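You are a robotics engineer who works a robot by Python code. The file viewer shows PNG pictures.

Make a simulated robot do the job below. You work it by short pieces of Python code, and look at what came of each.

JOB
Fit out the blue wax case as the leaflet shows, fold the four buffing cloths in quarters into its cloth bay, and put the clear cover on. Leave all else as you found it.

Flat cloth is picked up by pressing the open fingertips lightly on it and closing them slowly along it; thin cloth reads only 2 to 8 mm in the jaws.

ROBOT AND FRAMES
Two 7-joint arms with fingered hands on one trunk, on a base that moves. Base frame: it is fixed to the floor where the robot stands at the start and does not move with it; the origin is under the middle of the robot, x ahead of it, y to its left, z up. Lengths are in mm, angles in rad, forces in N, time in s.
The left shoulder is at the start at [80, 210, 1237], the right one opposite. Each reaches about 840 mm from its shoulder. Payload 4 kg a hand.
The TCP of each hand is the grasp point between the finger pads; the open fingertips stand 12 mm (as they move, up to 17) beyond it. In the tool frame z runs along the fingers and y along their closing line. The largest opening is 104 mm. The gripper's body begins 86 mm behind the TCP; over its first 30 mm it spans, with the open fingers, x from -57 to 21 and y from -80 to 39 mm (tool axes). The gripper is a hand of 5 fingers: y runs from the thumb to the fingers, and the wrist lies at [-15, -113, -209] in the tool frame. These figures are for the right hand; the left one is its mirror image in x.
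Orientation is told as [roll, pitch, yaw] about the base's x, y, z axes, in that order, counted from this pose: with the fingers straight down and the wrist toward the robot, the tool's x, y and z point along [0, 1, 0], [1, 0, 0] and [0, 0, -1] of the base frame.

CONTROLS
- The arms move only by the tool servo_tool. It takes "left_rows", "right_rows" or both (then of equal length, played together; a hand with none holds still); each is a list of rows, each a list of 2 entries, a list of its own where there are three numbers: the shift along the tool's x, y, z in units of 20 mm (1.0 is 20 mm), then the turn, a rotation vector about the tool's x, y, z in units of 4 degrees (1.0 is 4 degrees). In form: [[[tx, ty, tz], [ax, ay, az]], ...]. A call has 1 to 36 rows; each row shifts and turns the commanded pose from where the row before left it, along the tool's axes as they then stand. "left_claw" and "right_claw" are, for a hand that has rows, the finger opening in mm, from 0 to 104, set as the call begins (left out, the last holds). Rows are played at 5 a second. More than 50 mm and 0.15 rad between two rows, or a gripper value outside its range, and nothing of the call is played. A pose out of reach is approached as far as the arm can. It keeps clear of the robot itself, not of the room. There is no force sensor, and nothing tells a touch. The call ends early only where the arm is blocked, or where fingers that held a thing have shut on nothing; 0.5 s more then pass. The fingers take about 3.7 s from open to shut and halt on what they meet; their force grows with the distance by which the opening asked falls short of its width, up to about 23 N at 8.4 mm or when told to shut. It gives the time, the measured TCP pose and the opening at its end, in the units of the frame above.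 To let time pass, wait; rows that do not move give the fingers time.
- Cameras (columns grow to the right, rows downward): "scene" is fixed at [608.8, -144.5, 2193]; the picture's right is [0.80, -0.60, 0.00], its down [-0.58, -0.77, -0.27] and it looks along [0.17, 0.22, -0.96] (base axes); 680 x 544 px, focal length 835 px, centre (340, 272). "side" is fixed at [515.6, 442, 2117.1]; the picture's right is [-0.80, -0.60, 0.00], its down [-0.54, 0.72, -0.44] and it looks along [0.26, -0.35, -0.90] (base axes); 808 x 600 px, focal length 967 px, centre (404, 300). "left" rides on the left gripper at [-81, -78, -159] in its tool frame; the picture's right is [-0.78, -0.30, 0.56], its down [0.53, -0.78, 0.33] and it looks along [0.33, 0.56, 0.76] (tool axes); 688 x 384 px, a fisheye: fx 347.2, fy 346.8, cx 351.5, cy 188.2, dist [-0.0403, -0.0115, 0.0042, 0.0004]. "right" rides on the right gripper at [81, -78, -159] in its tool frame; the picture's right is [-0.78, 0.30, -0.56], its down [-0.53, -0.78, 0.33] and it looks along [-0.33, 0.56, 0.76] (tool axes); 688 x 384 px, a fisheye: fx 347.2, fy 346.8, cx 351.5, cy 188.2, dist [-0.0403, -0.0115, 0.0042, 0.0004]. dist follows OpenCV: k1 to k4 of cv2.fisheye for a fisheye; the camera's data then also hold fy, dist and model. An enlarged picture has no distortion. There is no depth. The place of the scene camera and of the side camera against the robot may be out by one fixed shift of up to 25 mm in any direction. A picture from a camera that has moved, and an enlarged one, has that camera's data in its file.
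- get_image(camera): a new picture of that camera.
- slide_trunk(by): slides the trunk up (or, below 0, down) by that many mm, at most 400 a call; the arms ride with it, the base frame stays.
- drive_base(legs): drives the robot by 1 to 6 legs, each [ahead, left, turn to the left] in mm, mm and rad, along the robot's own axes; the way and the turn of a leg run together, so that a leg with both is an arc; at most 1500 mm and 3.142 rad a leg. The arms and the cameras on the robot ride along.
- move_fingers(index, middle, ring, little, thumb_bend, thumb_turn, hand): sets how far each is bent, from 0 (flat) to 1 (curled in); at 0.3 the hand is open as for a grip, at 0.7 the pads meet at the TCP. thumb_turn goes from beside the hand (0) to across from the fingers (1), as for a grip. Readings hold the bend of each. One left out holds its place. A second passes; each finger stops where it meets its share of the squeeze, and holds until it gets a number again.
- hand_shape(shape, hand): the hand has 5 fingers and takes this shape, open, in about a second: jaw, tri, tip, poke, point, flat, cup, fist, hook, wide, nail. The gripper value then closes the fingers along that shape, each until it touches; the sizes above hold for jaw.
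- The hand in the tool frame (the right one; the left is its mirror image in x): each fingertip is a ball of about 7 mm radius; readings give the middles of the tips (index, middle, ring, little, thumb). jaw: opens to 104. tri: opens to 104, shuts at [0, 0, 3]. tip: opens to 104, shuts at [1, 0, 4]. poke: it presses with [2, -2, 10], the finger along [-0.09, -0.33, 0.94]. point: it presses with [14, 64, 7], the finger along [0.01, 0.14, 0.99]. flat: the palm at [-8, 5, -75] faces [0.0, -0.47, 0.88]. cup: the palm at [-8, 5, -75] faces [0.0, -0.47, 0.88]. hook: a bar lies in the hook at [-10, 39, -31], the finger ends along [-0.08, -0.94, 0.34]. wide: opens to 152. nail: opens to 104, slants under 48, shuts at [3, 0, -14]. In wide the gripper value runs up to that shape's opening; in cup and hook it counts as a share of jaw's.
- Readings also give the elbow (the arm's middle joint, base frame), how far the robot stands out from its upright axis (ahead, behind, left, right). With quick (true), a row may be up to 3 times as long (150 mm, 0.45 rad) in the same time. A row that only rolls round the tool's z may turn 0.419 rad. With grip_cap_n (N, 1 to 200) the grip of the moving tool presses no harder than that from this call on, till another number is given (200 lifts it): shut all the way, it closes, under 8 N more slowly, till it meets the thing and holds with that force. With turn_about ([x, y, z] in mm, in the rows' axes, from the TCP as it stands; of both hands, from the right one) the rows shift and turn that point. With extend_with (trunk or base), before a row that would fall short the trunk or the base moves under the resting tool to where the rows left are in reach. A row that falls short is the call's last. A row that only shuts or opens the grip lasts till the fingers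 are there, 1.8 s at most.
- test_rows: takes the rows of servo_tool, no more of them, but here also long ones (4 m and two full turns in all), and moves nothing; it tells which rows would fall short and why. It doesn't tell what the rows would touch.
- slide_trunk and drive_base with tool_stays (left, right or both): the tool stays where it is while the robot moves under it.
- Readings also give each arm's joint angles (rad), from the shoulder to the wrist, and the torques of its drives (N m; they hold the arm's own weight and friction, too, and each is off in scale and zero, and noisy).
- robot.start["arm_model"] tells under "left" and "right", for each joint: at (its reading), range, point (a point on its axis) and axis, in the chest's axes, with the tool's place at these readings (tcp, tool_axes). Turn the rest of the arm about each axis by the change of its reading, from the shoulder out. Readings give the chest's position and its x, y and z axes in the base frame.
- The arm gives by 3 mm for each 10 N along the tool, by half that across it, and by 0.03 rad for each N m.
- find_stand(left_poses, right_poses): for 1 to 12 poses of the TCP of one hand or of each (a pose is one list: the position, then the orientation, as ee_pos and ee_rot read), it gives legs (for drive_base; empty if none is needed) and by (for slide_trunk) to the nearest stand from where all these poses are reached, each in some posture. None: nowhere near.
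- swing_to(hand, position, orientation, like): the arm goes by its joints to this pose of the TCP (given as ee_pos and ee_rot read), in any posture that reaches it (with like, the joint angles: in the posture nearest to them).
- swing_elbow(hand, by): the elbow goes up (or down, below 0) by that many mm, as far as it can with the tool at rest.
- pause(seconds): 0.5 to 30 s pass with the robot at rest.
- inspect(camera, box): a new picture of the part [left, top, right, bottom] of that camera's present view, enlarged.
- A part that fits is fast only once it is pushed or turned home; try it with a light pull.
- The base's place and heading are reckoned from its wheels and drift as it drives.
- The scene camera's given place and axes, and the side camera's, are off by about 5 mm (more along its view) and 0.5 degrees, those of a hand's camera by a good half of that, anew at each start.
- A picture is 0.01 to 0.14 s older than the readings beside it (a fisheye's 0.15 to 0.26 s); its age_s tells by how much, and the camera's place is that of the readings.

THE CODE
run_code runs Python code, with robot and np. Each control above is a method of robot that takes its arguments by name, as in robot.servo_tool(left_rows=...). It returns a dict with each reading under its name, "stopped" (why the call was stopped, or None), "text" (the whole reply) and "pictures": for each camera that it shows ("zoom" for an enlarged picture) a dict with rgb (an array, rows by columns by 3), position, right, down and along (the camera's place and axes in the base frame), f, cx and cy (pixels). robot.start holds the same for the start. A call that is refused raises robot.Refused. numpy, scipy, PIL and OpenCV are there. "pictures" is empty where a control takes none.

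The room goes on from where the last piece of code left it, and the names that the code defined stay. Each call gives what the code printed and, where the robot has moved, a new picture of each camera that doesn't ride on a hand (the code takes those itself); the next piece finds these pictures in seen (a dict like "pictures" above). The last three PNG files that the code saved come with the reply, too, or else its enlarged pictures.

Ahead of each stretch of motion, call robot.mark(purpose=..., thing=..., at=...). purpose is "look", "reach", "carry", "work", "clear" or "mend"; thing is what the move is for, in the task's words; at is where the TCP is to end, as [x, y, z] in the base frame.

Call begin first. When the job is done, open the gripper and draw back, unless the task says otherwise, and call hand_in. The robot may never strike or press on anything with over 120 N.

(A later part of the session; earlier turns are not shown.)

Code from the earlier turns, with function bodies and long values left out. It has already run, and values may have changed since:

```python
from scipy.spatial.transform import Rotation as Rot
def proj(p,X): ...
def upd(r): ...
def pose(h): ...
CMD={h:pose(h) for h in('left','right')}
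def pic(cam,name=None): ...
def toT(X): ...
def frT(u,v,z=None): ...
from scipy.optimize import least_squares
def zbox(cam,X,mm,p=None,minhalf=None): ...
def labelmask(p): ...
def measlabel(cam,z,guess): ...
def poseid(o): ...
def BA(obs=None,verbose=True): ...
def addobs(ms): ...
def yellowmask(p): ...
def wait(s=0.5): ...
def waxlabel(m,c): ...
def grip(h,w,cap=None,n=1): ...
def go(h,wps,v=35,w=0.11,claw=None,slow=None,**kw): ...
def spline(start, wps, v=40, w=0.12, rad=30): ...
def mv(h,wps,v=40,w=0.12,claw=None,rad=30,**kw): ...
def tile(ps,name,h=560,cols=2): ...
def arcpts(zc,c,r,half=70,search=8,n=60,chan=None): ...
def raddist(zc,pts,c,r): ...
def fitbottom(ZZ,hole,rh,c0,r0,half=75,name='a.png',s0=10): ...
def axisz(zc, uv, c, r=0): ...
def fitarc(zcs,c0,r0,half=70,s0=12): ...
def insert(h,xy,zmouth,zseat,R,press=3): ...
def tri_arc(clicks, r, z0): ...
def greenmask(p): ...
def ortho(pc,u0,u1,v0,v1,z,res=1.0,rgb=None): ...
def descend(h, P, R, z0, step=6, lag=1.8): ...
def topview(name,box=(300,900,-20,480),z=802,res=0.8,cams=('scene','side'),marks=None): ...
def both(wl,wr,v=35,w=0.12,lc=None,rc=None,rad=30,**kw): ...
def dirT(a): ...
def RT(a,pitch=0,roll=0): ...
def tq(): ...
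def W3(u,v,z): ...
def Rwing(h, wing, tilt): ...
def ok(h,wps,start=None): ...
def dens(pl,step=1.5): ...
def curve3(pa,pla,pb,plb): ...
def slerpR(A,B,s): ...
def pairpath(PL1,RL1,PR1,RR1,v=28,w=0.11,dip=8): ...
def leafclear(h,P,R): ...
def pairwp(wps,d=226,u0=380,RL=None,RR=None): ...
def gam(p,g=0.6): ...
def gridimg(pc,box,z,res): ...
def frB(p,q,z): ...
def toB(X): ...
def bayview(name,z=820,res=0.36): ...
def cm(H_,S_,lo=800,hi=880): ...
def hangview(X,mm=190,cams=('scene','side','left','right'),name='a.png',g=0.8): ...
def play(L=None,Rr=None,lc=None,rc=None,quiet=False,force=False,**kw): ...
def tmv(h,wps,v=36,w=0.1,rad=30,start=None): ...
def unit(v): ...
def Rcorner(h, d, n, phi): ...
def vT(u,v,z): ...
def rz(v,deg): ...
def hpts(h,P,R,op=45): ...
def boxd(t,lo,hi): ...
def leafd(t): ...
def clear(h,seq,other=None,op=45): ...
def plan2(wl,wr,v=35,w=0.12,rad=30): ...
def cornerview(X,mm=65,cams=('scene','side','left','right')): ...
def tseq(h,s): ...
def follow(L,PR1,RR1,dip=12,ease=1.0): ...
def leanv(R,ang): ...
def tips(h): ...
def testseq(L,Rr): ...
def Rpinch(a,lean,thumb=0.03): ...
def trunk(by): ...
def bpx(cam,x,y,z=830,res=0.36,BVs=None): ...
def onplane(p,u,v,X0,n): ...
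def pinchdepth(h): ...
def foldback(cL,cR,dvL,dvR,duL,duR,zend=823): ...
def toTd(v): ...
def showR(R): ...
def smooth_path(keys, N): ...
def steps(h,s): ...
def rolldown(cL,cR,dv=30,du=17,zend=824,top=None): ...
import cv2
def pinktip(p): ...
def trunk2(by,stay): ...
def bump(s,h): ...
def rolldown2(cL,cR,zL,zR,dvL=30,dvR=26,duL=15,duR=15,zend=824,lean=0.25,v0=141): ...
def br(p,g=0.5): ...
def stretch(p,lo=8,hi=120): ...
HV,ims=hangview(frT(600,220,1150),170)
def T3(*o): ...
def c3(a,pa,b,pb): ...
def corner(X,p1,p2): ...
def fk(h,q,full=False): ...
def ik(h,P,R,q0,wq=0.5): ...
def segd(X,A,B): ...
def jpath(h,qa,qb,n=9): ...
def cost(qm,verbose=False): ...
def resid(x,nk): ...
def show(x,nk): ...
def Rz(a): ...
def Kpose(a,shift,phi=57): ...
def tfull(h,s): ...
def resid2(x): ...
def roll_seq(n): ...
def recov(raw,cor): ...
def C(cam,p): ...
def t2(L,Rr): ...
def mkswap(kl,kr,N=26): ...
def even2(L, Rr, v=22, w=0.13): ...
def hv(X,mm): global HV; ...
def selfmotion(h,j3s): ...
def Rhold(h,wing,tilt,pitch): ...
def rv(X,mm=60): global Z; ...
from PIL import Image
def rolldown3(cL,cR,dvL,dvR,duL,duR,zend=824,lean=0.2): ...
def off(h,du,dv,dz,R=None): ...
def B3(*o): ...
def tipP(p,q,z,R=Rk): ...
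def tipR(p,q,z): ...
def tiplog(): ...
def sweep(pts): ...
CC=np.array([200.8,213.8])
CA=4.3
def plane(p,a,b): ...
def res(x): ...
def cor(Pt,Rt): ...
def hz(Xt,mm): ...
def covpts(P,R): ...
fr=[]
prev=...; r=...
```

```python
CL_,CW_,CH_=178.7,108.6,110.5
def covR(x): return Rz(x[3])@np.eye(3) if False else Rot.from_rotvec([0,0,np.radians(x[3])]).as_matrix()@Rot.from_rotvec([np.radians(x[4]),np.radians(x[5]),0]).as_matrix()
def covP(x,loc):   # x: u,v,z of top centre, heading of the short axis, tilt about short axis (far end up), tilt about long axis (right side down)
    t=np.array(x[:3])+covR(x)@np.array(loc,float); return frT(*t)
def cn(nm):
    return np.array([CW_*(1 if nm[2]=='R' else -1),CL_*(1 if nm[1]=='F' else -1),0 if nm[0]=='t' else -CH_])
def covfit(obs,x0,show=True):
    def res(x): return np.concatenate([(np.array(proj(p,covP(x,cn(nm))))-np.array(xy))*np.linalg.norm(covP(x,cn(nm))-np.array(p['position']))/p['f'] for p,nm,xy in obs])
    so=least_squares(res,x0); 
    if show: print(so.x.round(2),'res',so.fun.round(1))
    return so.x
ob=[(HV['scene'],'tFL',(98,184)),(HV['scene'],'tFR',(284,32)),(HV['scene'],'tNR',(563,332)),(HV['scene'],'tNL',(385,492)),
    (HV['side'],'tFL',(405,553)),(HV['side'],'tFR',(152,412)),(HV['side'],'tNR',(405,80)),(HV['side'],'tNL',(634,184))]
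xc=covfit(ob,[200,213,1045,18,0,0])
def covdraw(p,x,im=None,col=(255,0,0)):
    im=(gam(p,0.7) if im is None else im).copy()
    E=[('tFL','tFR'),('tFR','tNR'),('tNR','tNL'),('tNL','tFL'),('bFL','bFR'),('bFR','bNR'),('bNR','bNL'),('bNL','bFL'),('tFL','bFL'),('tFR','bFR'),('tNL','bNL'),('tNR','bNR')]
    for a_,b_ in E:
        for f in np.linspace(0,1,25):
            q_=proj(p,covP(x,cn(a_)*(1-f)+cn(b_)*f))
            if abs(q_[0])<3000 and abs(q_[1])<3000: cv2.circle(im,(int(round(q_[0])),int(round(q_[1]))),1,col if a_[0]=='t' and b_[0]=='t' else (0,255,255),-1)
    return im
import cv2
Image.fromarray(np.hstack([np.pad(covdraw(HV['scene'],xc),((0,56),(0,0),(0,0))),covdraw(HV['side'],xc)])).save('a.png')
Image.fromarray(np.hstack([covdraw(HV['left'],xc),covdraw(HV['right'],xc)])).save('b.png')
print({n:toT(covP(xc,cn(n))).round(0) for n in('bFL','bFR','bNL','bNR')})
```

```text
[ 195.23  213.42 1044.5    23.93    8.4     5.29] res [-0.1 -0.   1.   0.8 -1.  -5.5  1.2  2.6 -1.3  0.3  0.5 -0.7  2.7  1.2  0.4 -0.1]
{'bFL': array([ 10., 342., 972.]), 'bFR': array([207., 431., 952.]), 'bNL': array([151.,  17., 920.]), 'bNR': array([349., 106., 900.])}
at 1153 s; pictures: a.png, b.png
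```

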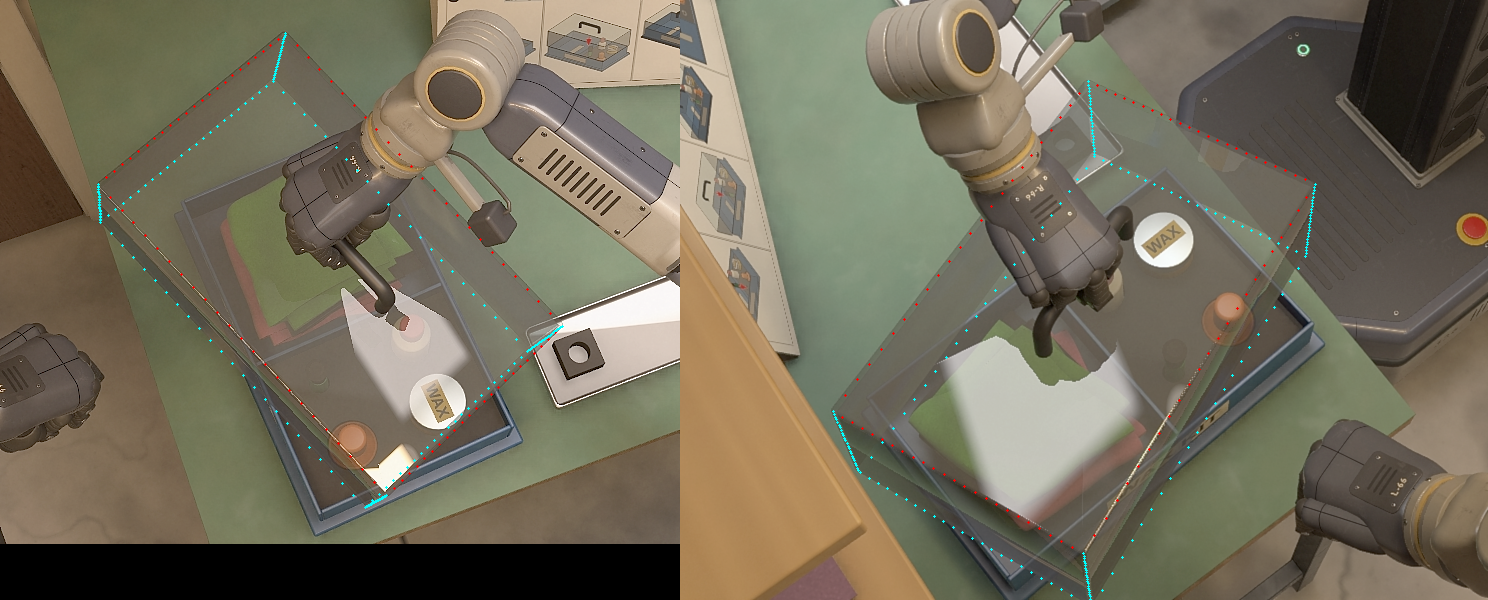

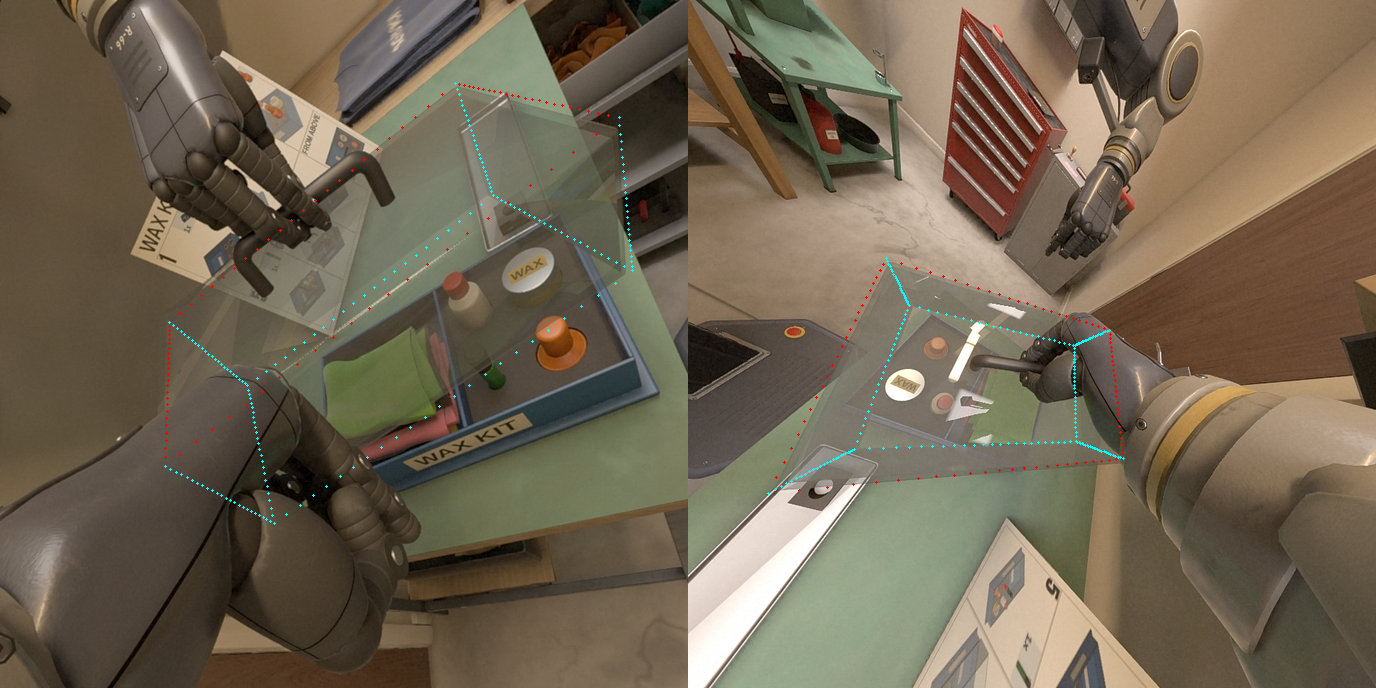

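```python
def toC(t): # table coords -> case frame (p,q about the case centre)
    c,s_=np.cos(np.radians(CA)),np.sin(np.radians(CA)); d=np.array(t[:2])-CC
    return np.array([c*d[0]+s_*d[1],-s_*d[0]+c*d[1],t[2]])
def frC(p,q,z):
    c,s_=np.cos(np.radians(CA)),np.sin(np.radians(CA)); return frT(CC[0]+c*p-s_*q,CC[1]+s_*p+c*q,z)
def inner(nm): return cn(nm)*np.array([(CW_-3)/CW_,(CL_-3)/CL_,1])
def covrep(x): print({n:toC(toT(covP(x,inner(n)))).round(1).tolist() for n in('bFL','bFR','bNL','bNR')})
def ease(P1,R1,n):
    P0,R0=CMD['right']; f=np.arange(1,n+1)/n; f=f-np.sin(2*np.pi*f)/(2*np.pi)
    return [(P0+(P1-P0)*k,slerpR(R0,R1,k)) for k in f]
covrep(xc)
dyaw=np.radians(CA-xc[3]); Rzz=Rot.from_rotvec([0,0,dyaw]).as_matrix()
P,R=pose('right'); cNR=covP(xc,inner('bNR')); cNR2=P+Rzz@(cNR-P)
tgt=frC(104+6,-174.2-6,882); shift=tgt-cNR2; print('shift',shift.round(1))
s=ease(CMD['right'][0]+shift,Rzz@CMD['right'][1],16); print(tseq('right',s),toT(s[-1][0]))
robot.mark(purpose='carry',thing='clear cover',at=list(frT(*CC,955)))
r=play(None,s,rc=0,grip_cap_n=8)
print(r['right_fingertips'])
r=upd(robot.pause(seconds=1.5)); print(r['right_fingertips'])
hv(frT(*CC,965),235)
```

```text
{'bFL': [-176.6, 139.9, 971.0], 'bFR': [21.0, 211.9, 951.6], 'bNL': [-62.1, -188.3, 919.7], 'bNR': [135.5, -116.3, 900.3]}
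shift [ 15.1 -29.4 -18.3]
ok [ 227.66  189.98 1051.68]
t 1155.8 stopped: None
  right [ 801.7  134.8 1049.7] [0.002, 0.009, 2.595] grip 0.0
[[7.9, 4.5, 3.7], [-9.7, 2.3, 3.8], [-25.0, -4.7, -65.7], [-36.8, -4.8, -71.1], [0.1, -7.7, 2.8]]
[[7.9, 4.5, 3.7], [-9.6, 2.6, 1.8], [-25.0, -4.7, -65.7], [-36.8, -4.8, -71.1], [0.1, -7.7, 2.8]]
at 1157 s; pictures: scene, side, a.png, b.png
```

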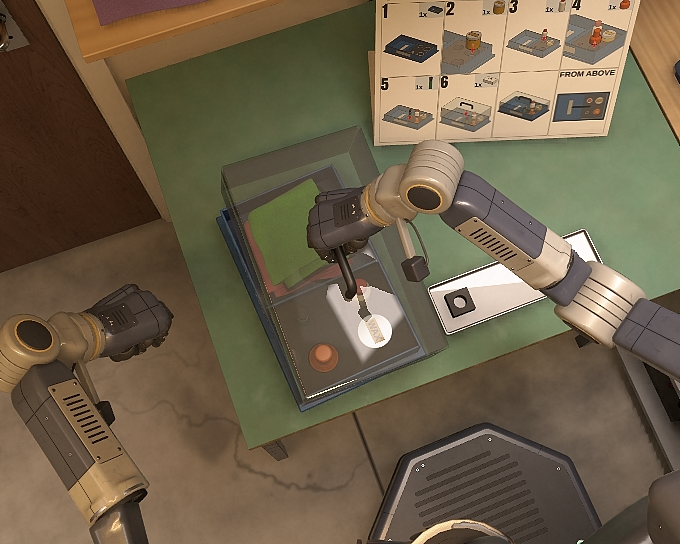

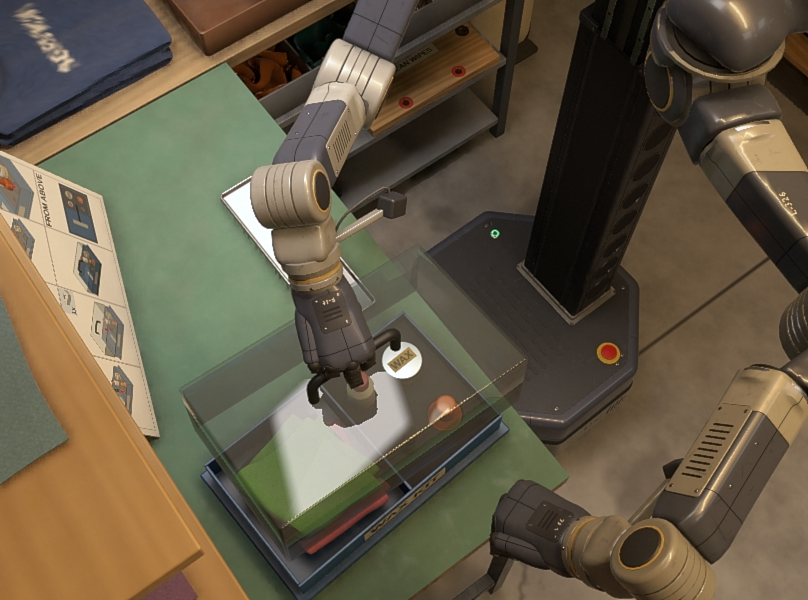

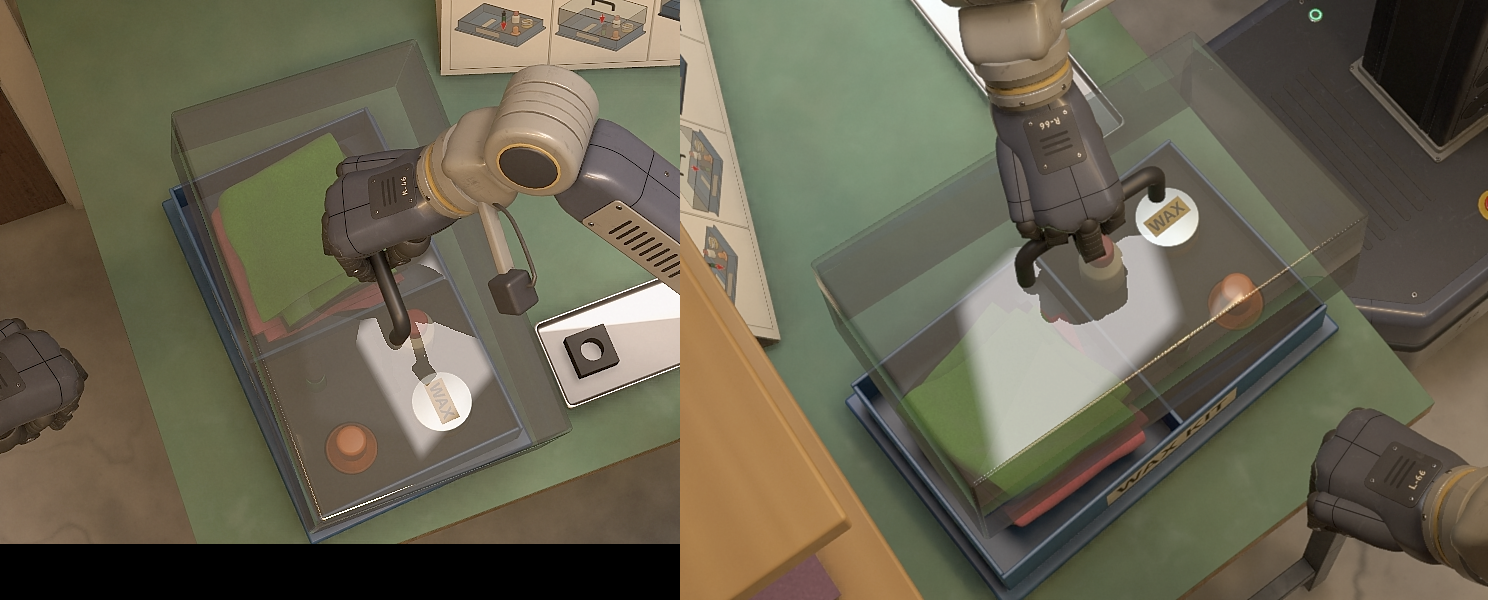

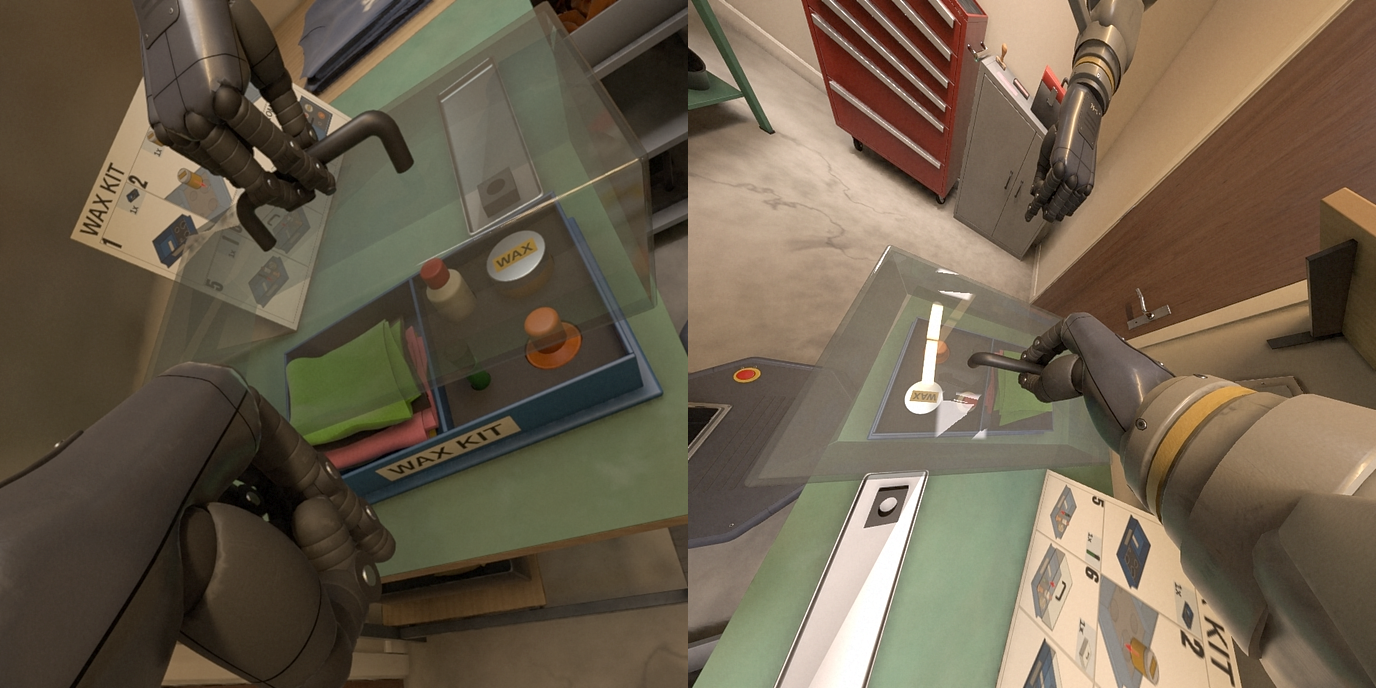

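```python
ob=[(HV['scene'],'tFL',(172,113)),(HV['scene'],'tFR',(416,40)),(HV['scene'],'tNR',(572,430)),(HV['scene'],'tNL',(323,520)),
    (HV['side'],'tFL',(293,486)),(HV['side'],'tFR',(131,264)),(HV['side'],'tNR',(516,32)),(HV['side'],'tNL',(689,214)),(HV['left'],'tNL',(640,160)),(HV['left'],'bNL',(655,302))]
xc=covfit(ob,[220,190,1025,4,5,3]); covrep(xc)
def still(n=4,dt=0.6,thr=120):
    prev=pic('scene')['rgb'][80:430,150:470].astype(int)
    for k in range(n):
        r=upd(robot.pause(seconds=dt)); im=pic('scene')['rgb'][80:430,150:470].astype(int); dd=(np.abs(im-prev).max(2)>25).sum(); prev=im
        print(r['t'],dd,end='; ')
        if dd<thr: break
    print(r['right_fingertips'])
still()
def covzoom(x,mm=42,draw=True):
    global CZ2
    CZ2={}
    for cam,fn in(('scene','a.png'),('side','b.png')):
        ims={}
        for nm in('FL','FR','NL','NR'):
            X=covP(x,(cn('t'+nm)+cn('b'+nm))/2); z_=zbox(cam,X,mm if cam=='scene' else mm*1.25); CZ2[cam,nm]=C(cam,z_)
            im=stretch(z_,10,190) if False else gam(z_,0.75)
            if draw:
                im=im.copy()
                for k in('t','b'):
                    q_=proj(CZ2[cam,nm],covP(x,cn(k+nm))); cv2.circle(im,(int(round(q_[0])),int(round(q_[1]))),9,(255,0,0) if k=='t' else (0,255,255),1)
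            ims[nm]=im
        Image.fromarray(np.vstack([np.hstack([ims['FL'],ims['FR']]),np.hstack([ims['NL'],ims['NR']])])).save(fn)
covzoom(xc)
```

```text
[ 220.23  190.2  1027.54    0.67    3.38    5.21] res [ 1.2  0.7 -0.6 -0.1  0.6 -1.7 -1.   0.4 -2.   2.6  0.4 -0.9 -1.7 -4.3 -0.6 -0.9  1.4 -3.   1.2  7.2]
{'bFL': [-85.4, 163.5, 937.6], 'bFR': [124.5, 150.8, 918.4], 'bNL': [-108.5, -186.5, 916.9], 'bNR': [101.4, -199.3, 897.8]}
1157.9 715; 1158.5 227; 1159.1 205; 1159.7 195; [[7.9, 4.5, 3.7], [-9.6, 2.6, 1.8], [-25.0, -4.7, -65.7], [-36.8, -4.8, -71.1], [0.3, -8.2, 1.2]]
at 1160 s; pictures: scene, side, a.png, b.png
```

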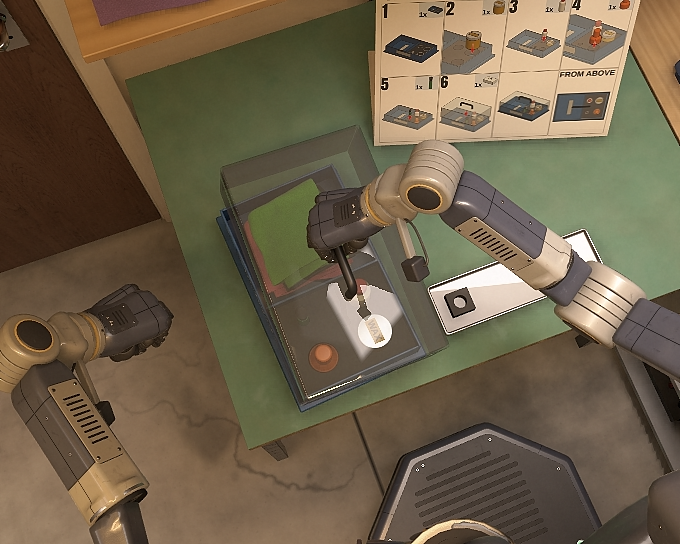

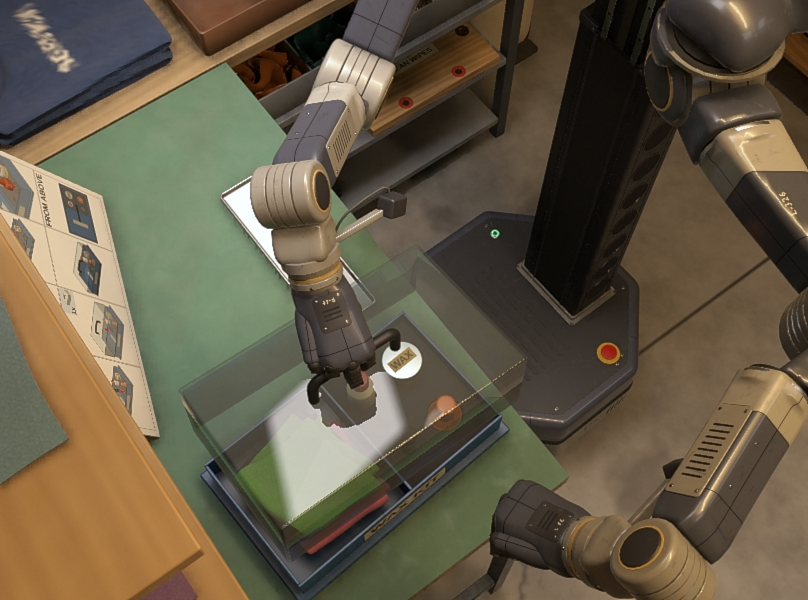

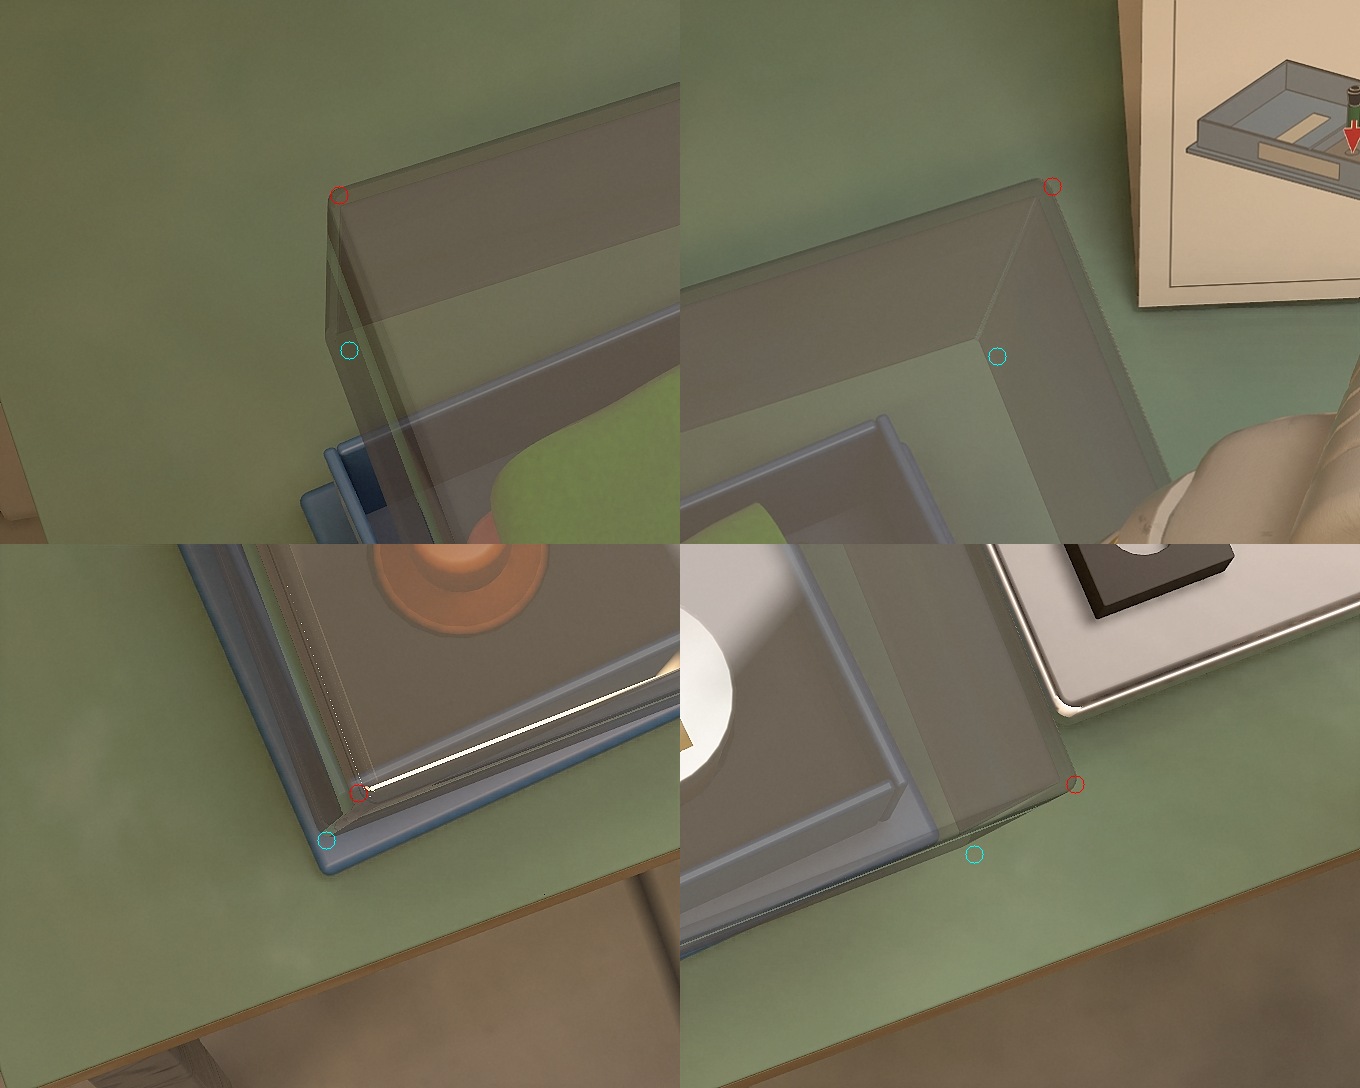

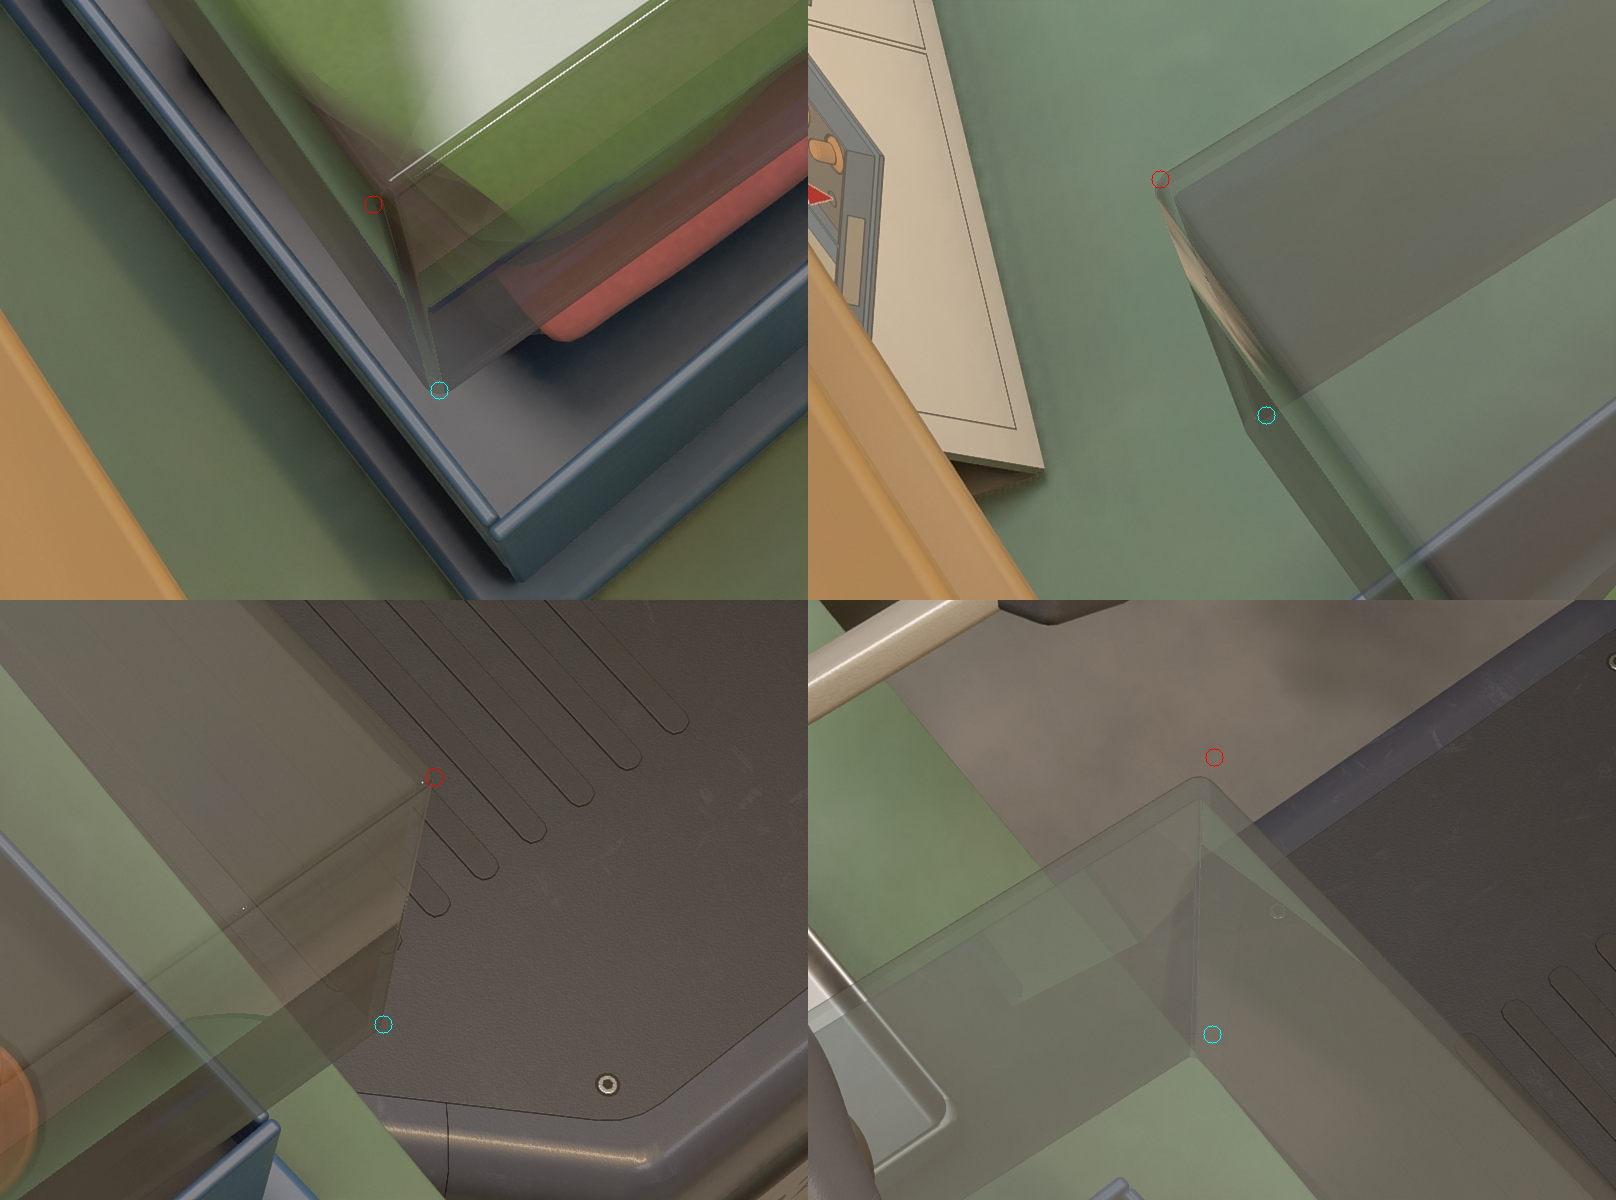

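```python
ob=[('scene','FL','t',0,(329,190)),('scene','FL','b',0,(324,337)),('scene','FR','t',0,(364,175)),('scene','FR','b',1,(297,339)),
    ('scene','NL','b',0,(327,290)),('scene','NR','t',0,(397,243)),('scene','NR','b',1,(279,290)),
    ('side','FL','b',0,(434,400)),('side','FR','t',0,(347,182)),('side','FR','b',0,(440,434)),('side','NL','t',0,(436,182)),('side','NL','b',0,(382,433)),('side','NR','t',0,(394,171)),('side','NR','b',1,(386,454))]
def fit2(ob,x0,dims=None):
    def res(y):
        W,Lh,H,th=(y[6:] if dims is None else dims); o=[]
        for cam,nm,k,inn,xy in ob:
            p=CZ2[cam,nm]; X=covP(y[:6],[(W-th*inn)*(1 if nm[1]=='R' else -1),(Lh-th*inn)*(1 if nm[0]=='F' else -1),0 if k=='t' else -H])
            o.append((np.array(proj(p,X))-xy)*np.linalg.norm(X-np.array(p['position']))/p['f'])
        return np.concatenate(o)
    so=least_squares(res,np.r_[x0[:6],[108.6,178.7,110.5,3]] if dims is None else x0[:6]); print(so.x.round(2),'rms',np.sqrt((so.fun**2).mean()).round(2),so.fun.round(1)); return so.x
y=fit2(ob,xc)
xc=y[:6]; CW_,CL_,CH_,TH_=y[6:]
def inner(nm): return cn(nm)*np.array([(CW_-TH_)/CW_,(CL_-TH_)/CL_,1])
covrep(xc); print(toT(pose('right')[0]))
```

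```text
[ 219.89  190.07 1026.82    1.4     5.31    6.02  109.27  179.45  107.44    1.43] rms 0.6 [-0.5  0.7  0.8 -0.7 -0.2  0.   0.  -0.  -0.9  0.6 -0.2 -1.   0.4  1.   0.6  0.4 -0.5  0.4 -0.3 -1.1 -0.1 -0.9 -0.7 -0.4  0.4  0.2 -0.   1. ]
{'bFL': [-90.8, 167.3, 948.2], 'bFR': [123.5, 157.5, 925.6], 'bNL': [-110.4, -186.7, 915.3], 'bNR': [103.8, -196.5, 892.7]}
[ 225.48  188.83 1049.6 ]
at 1160 s; pictures: none, as the robot has not moved
```

```python
TH_=3.0
def W_R(Rt):  # rotation in table axes -> base axes
    M=np.array([W3(1,0,0),W3(0,1,0),W3(0,0,1)]).T; return M@Rt@M.T
def handfor(x,xt):
    # hand command that takes the cover from pose x to pose xt, if it keeps its place in the hand
    dR=W_R(covR(xt)@covR(x).T); P,R=pose('right'); Pn=frT(*xt[:3])+dR@(P-frT(*x[:3]))
    return (CMD['right'][0]+(Pn-P), dR@CMD['right'][1])
def covat(p,q,zb,yaw,pit,rol):
    x=np.array([0,0,0,yaw,pit,rol],float); b=toT(frC(p,q,zb)); x[:3]=b-covR(x)@np.array([0,0,-CH_]); return x
xt=covat(0,0,882,CA,1.0,1.0); covrep(xt)
P1,R1=handfor(xc,xt); s=ease(P1,R1,15); print(toT(P1),tseq('right',s))
r=play(None,s)
still(5,0.6,260)
covzoom(xt)
```

```text
{'bFL': [-106.2, 176.4, 886.9], 'bFR': [106.3, 176.4, 883.2], 'bNL': [-106.3, -176.4, 880.8], 'bNR': [106.2, -176.4, 877.1]}
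[ 208.49  213.83 1014.7 ] ok
t 1162.8 stopped: None
  right [ 789.6  162.8 1012.4] [0.052, 0.103, 2.644] grip 0.0
1163.4 478; 1164.0 424; 1164.6 441; 1165.2 85; [[7.9, 4.5, 3.7], [-9.6, 2.6, 1.8], [-25.0, -4.7, -65.7], [-36.8, -4.8, -71.1], [-0.2, -8.0, 3.3]]
at 1165 s; pictures: scene, side, a.png, b.png
```

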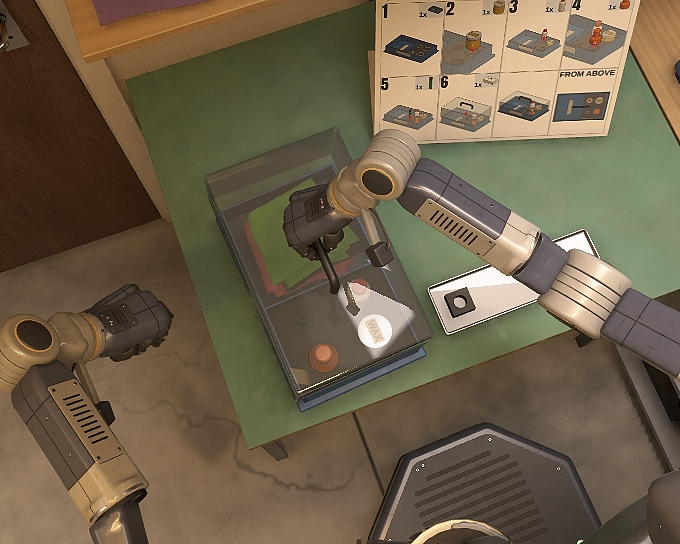

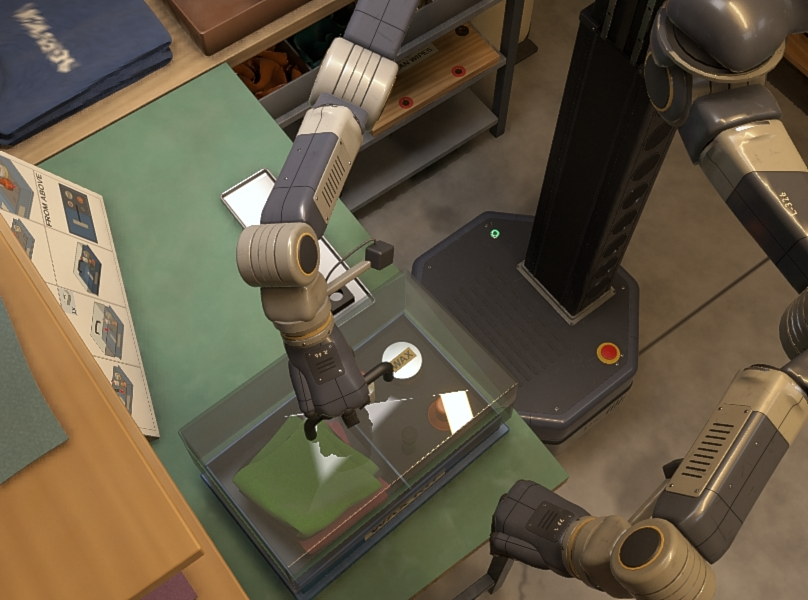

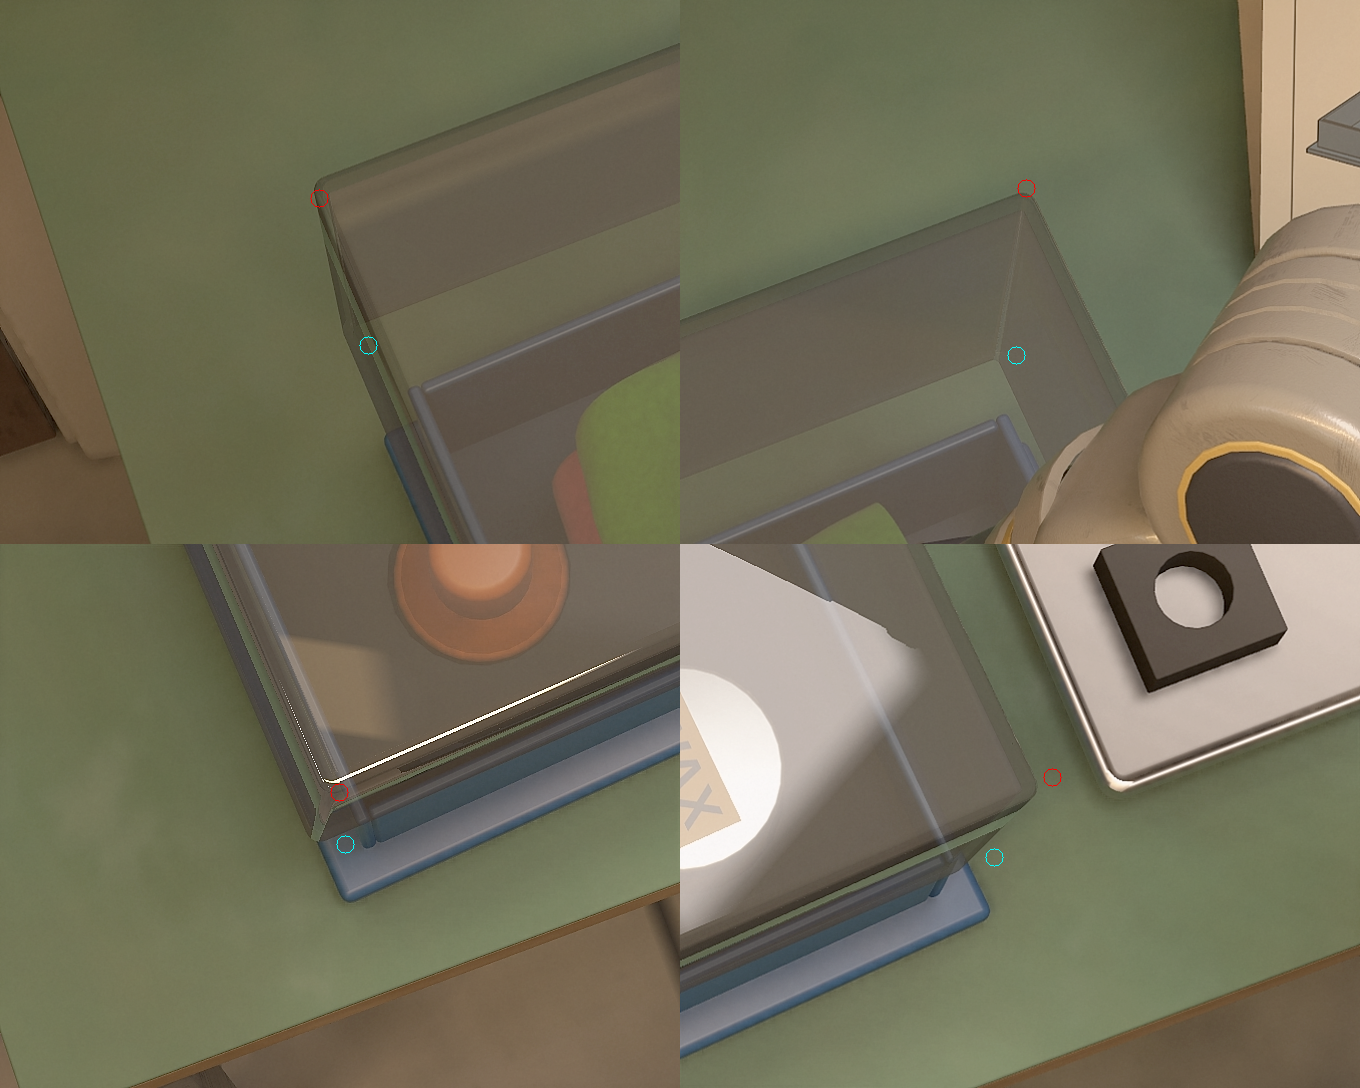

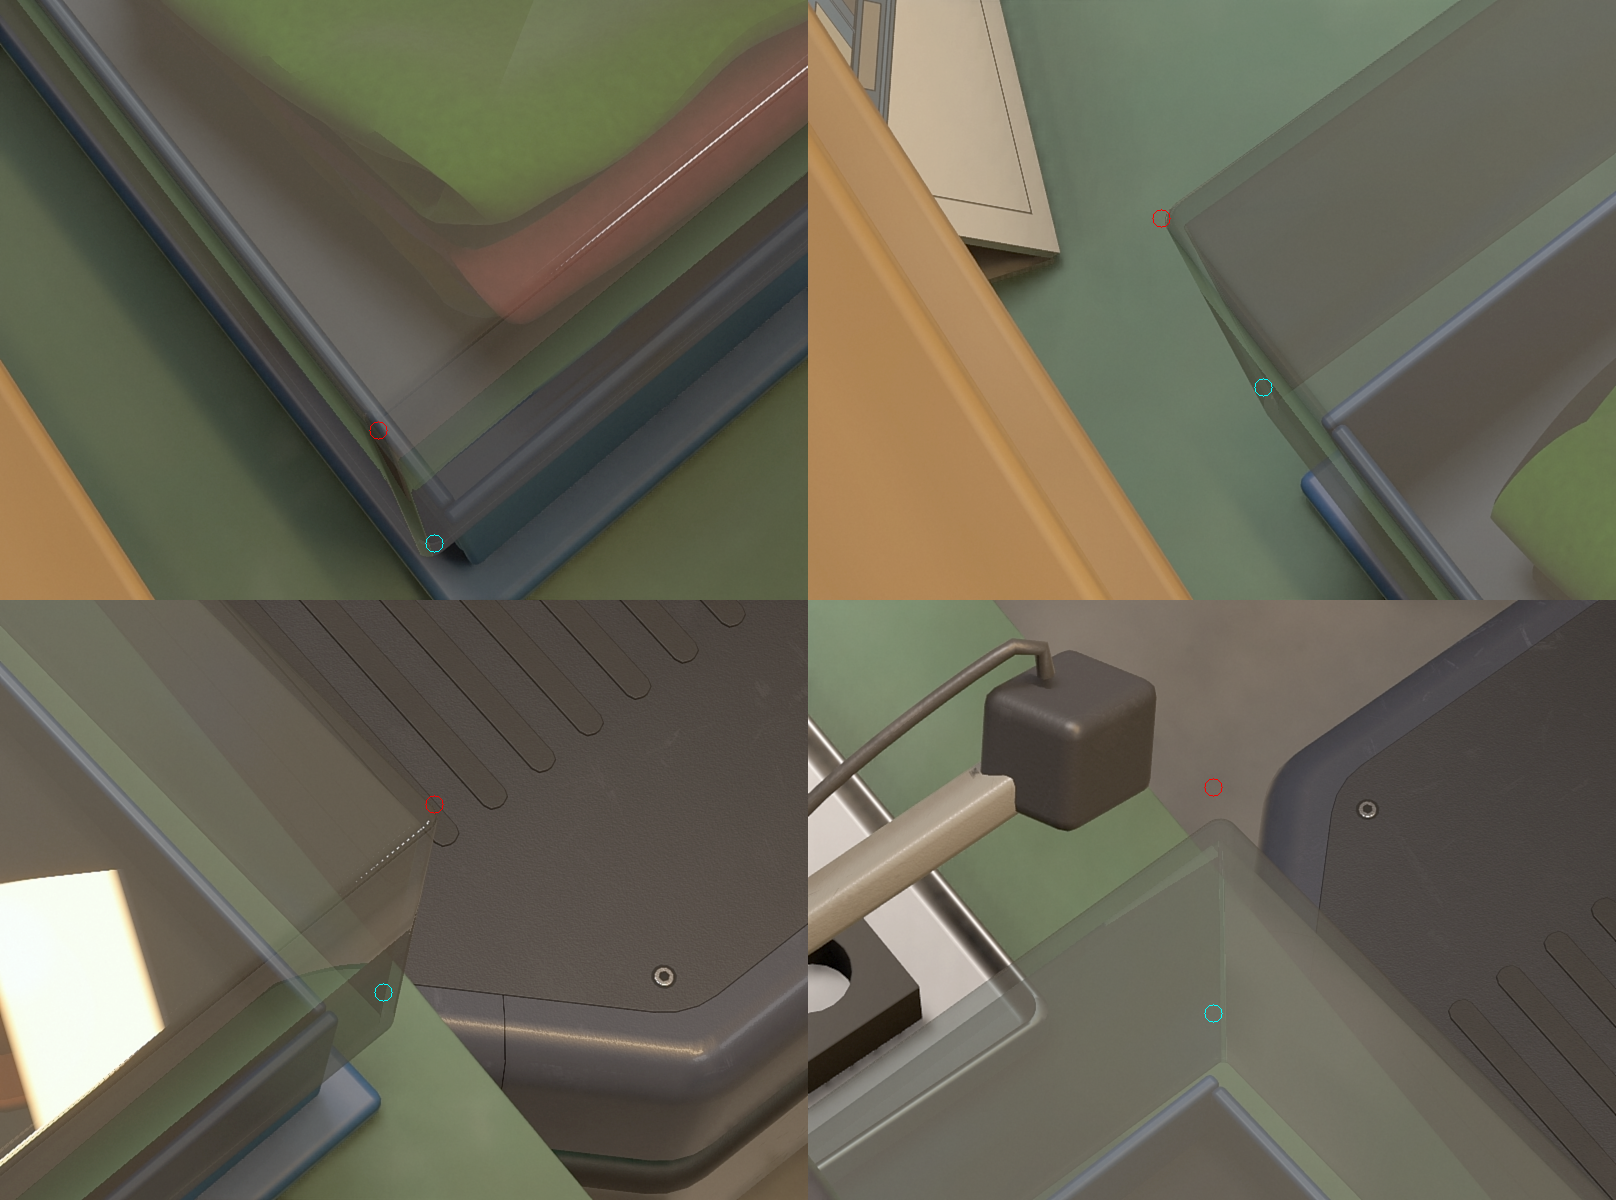

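```python
ob=[('scene','FL','t',0,(312,182)),('scene','FL','b',0,(343,332)),('scene','FR','t',0,(349,190)),('scene','FR','b',1,(319,359)),
    ('scene','NL','b',0,(312,299)),('scene','NR','t',0,(358,252)),('scene','NR','b',0,(279,329)),
    ('side','FL','b',0,(426,560)),('side','FR','t',0,(355,216)),('side','FR','b',0,(457,404)),('side','NL','t',0,(439,218)),('side','NL','b',0,(391,432)),('side','NR','t',0,(413,214)),('side','NR','b',1,(415,461))]
y=fit2(ob,xt); xc=fit2(ob,xt,dims=(109.3,179.4,108,2.0)); covrep(xc); print(toT(pose('right')[0]))
```

```text
[201.54 211.94 988.78   3.81   2.55   3.35 109.55 179.5  108.69   0.56] rms 0.54 [ 0.5  0.1  0.6 -0.7  0.1  0.1  0.3 -0.2  0.3  0.2  0.  -0.9  0.7 -1.3  0.4  0.8  0.1 -0.6  0.4  0.8  0.4  0.3  0.4 -0.4  0.8  0.3  0.7  0.4]
[201.17 211.96 989.61   3.79   2.5    3.1 ] rms 0.69 [ 0.3  0.1  0.9 -1.1 -0.3 -0.1 -0.4  1.   0.5 -0.1 -0.4 -1.   0.8 -1.6  0.1  0.2  0.2 -0.6  0.3  0.1  0.4  0.4  0.3 -1.   1.1  0.1  0.6  1.3]
{'bFL': [-109.9, 180.0, 895.9], 'bFR': [102.4, 178.3, 884.4], 'bNL': [-113.4, -172.6, 880.5], 'bNR': [98.8, -174.2, 869.0]}
[ 205.93  212.43 1012.5 ]
at 1165 s; pictures: none, as the robot has not moved
```

```python
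zb=toT(covP(xc,[0,0,-CH_]))[2]
xt=covat(0,0,zb-2,CA,xc[4],xc[5]); covrep(xt)
P1,R1=handfor(xc,xt); s=ease(P1,R1,9); print(toT(P1),tseq('right',s))
r=play(None,s)
still(3,0.6,260)
covzoom(xt)
```

```text
{'bFL': [-105.9, 176.2, 893.9], 'bFR': [106.3, 176.4, 882.4], 'bNL': [-106.3, -176.4, 878.5], 'bNR': [105.9, -176.2, 867.0]}
[ 214.26  211.48 1012.7 ] ok
t 1167.1 stopped: None
  right [ 794.3  158.7 1011. ] [0.054, 0.114, 2.653] grip 0.0
1167.7 1037; 1168.3 203; [[7.9, 4.5, 3.7], [-9.6, 2.6, 1.8], [-25.0, -4.7, -65.7], [-36.8, -4.8, -71.1], [-0.2, -8.0, 3.3]]
at 1168 s; pictures: scene, side, a.png, b.png
```

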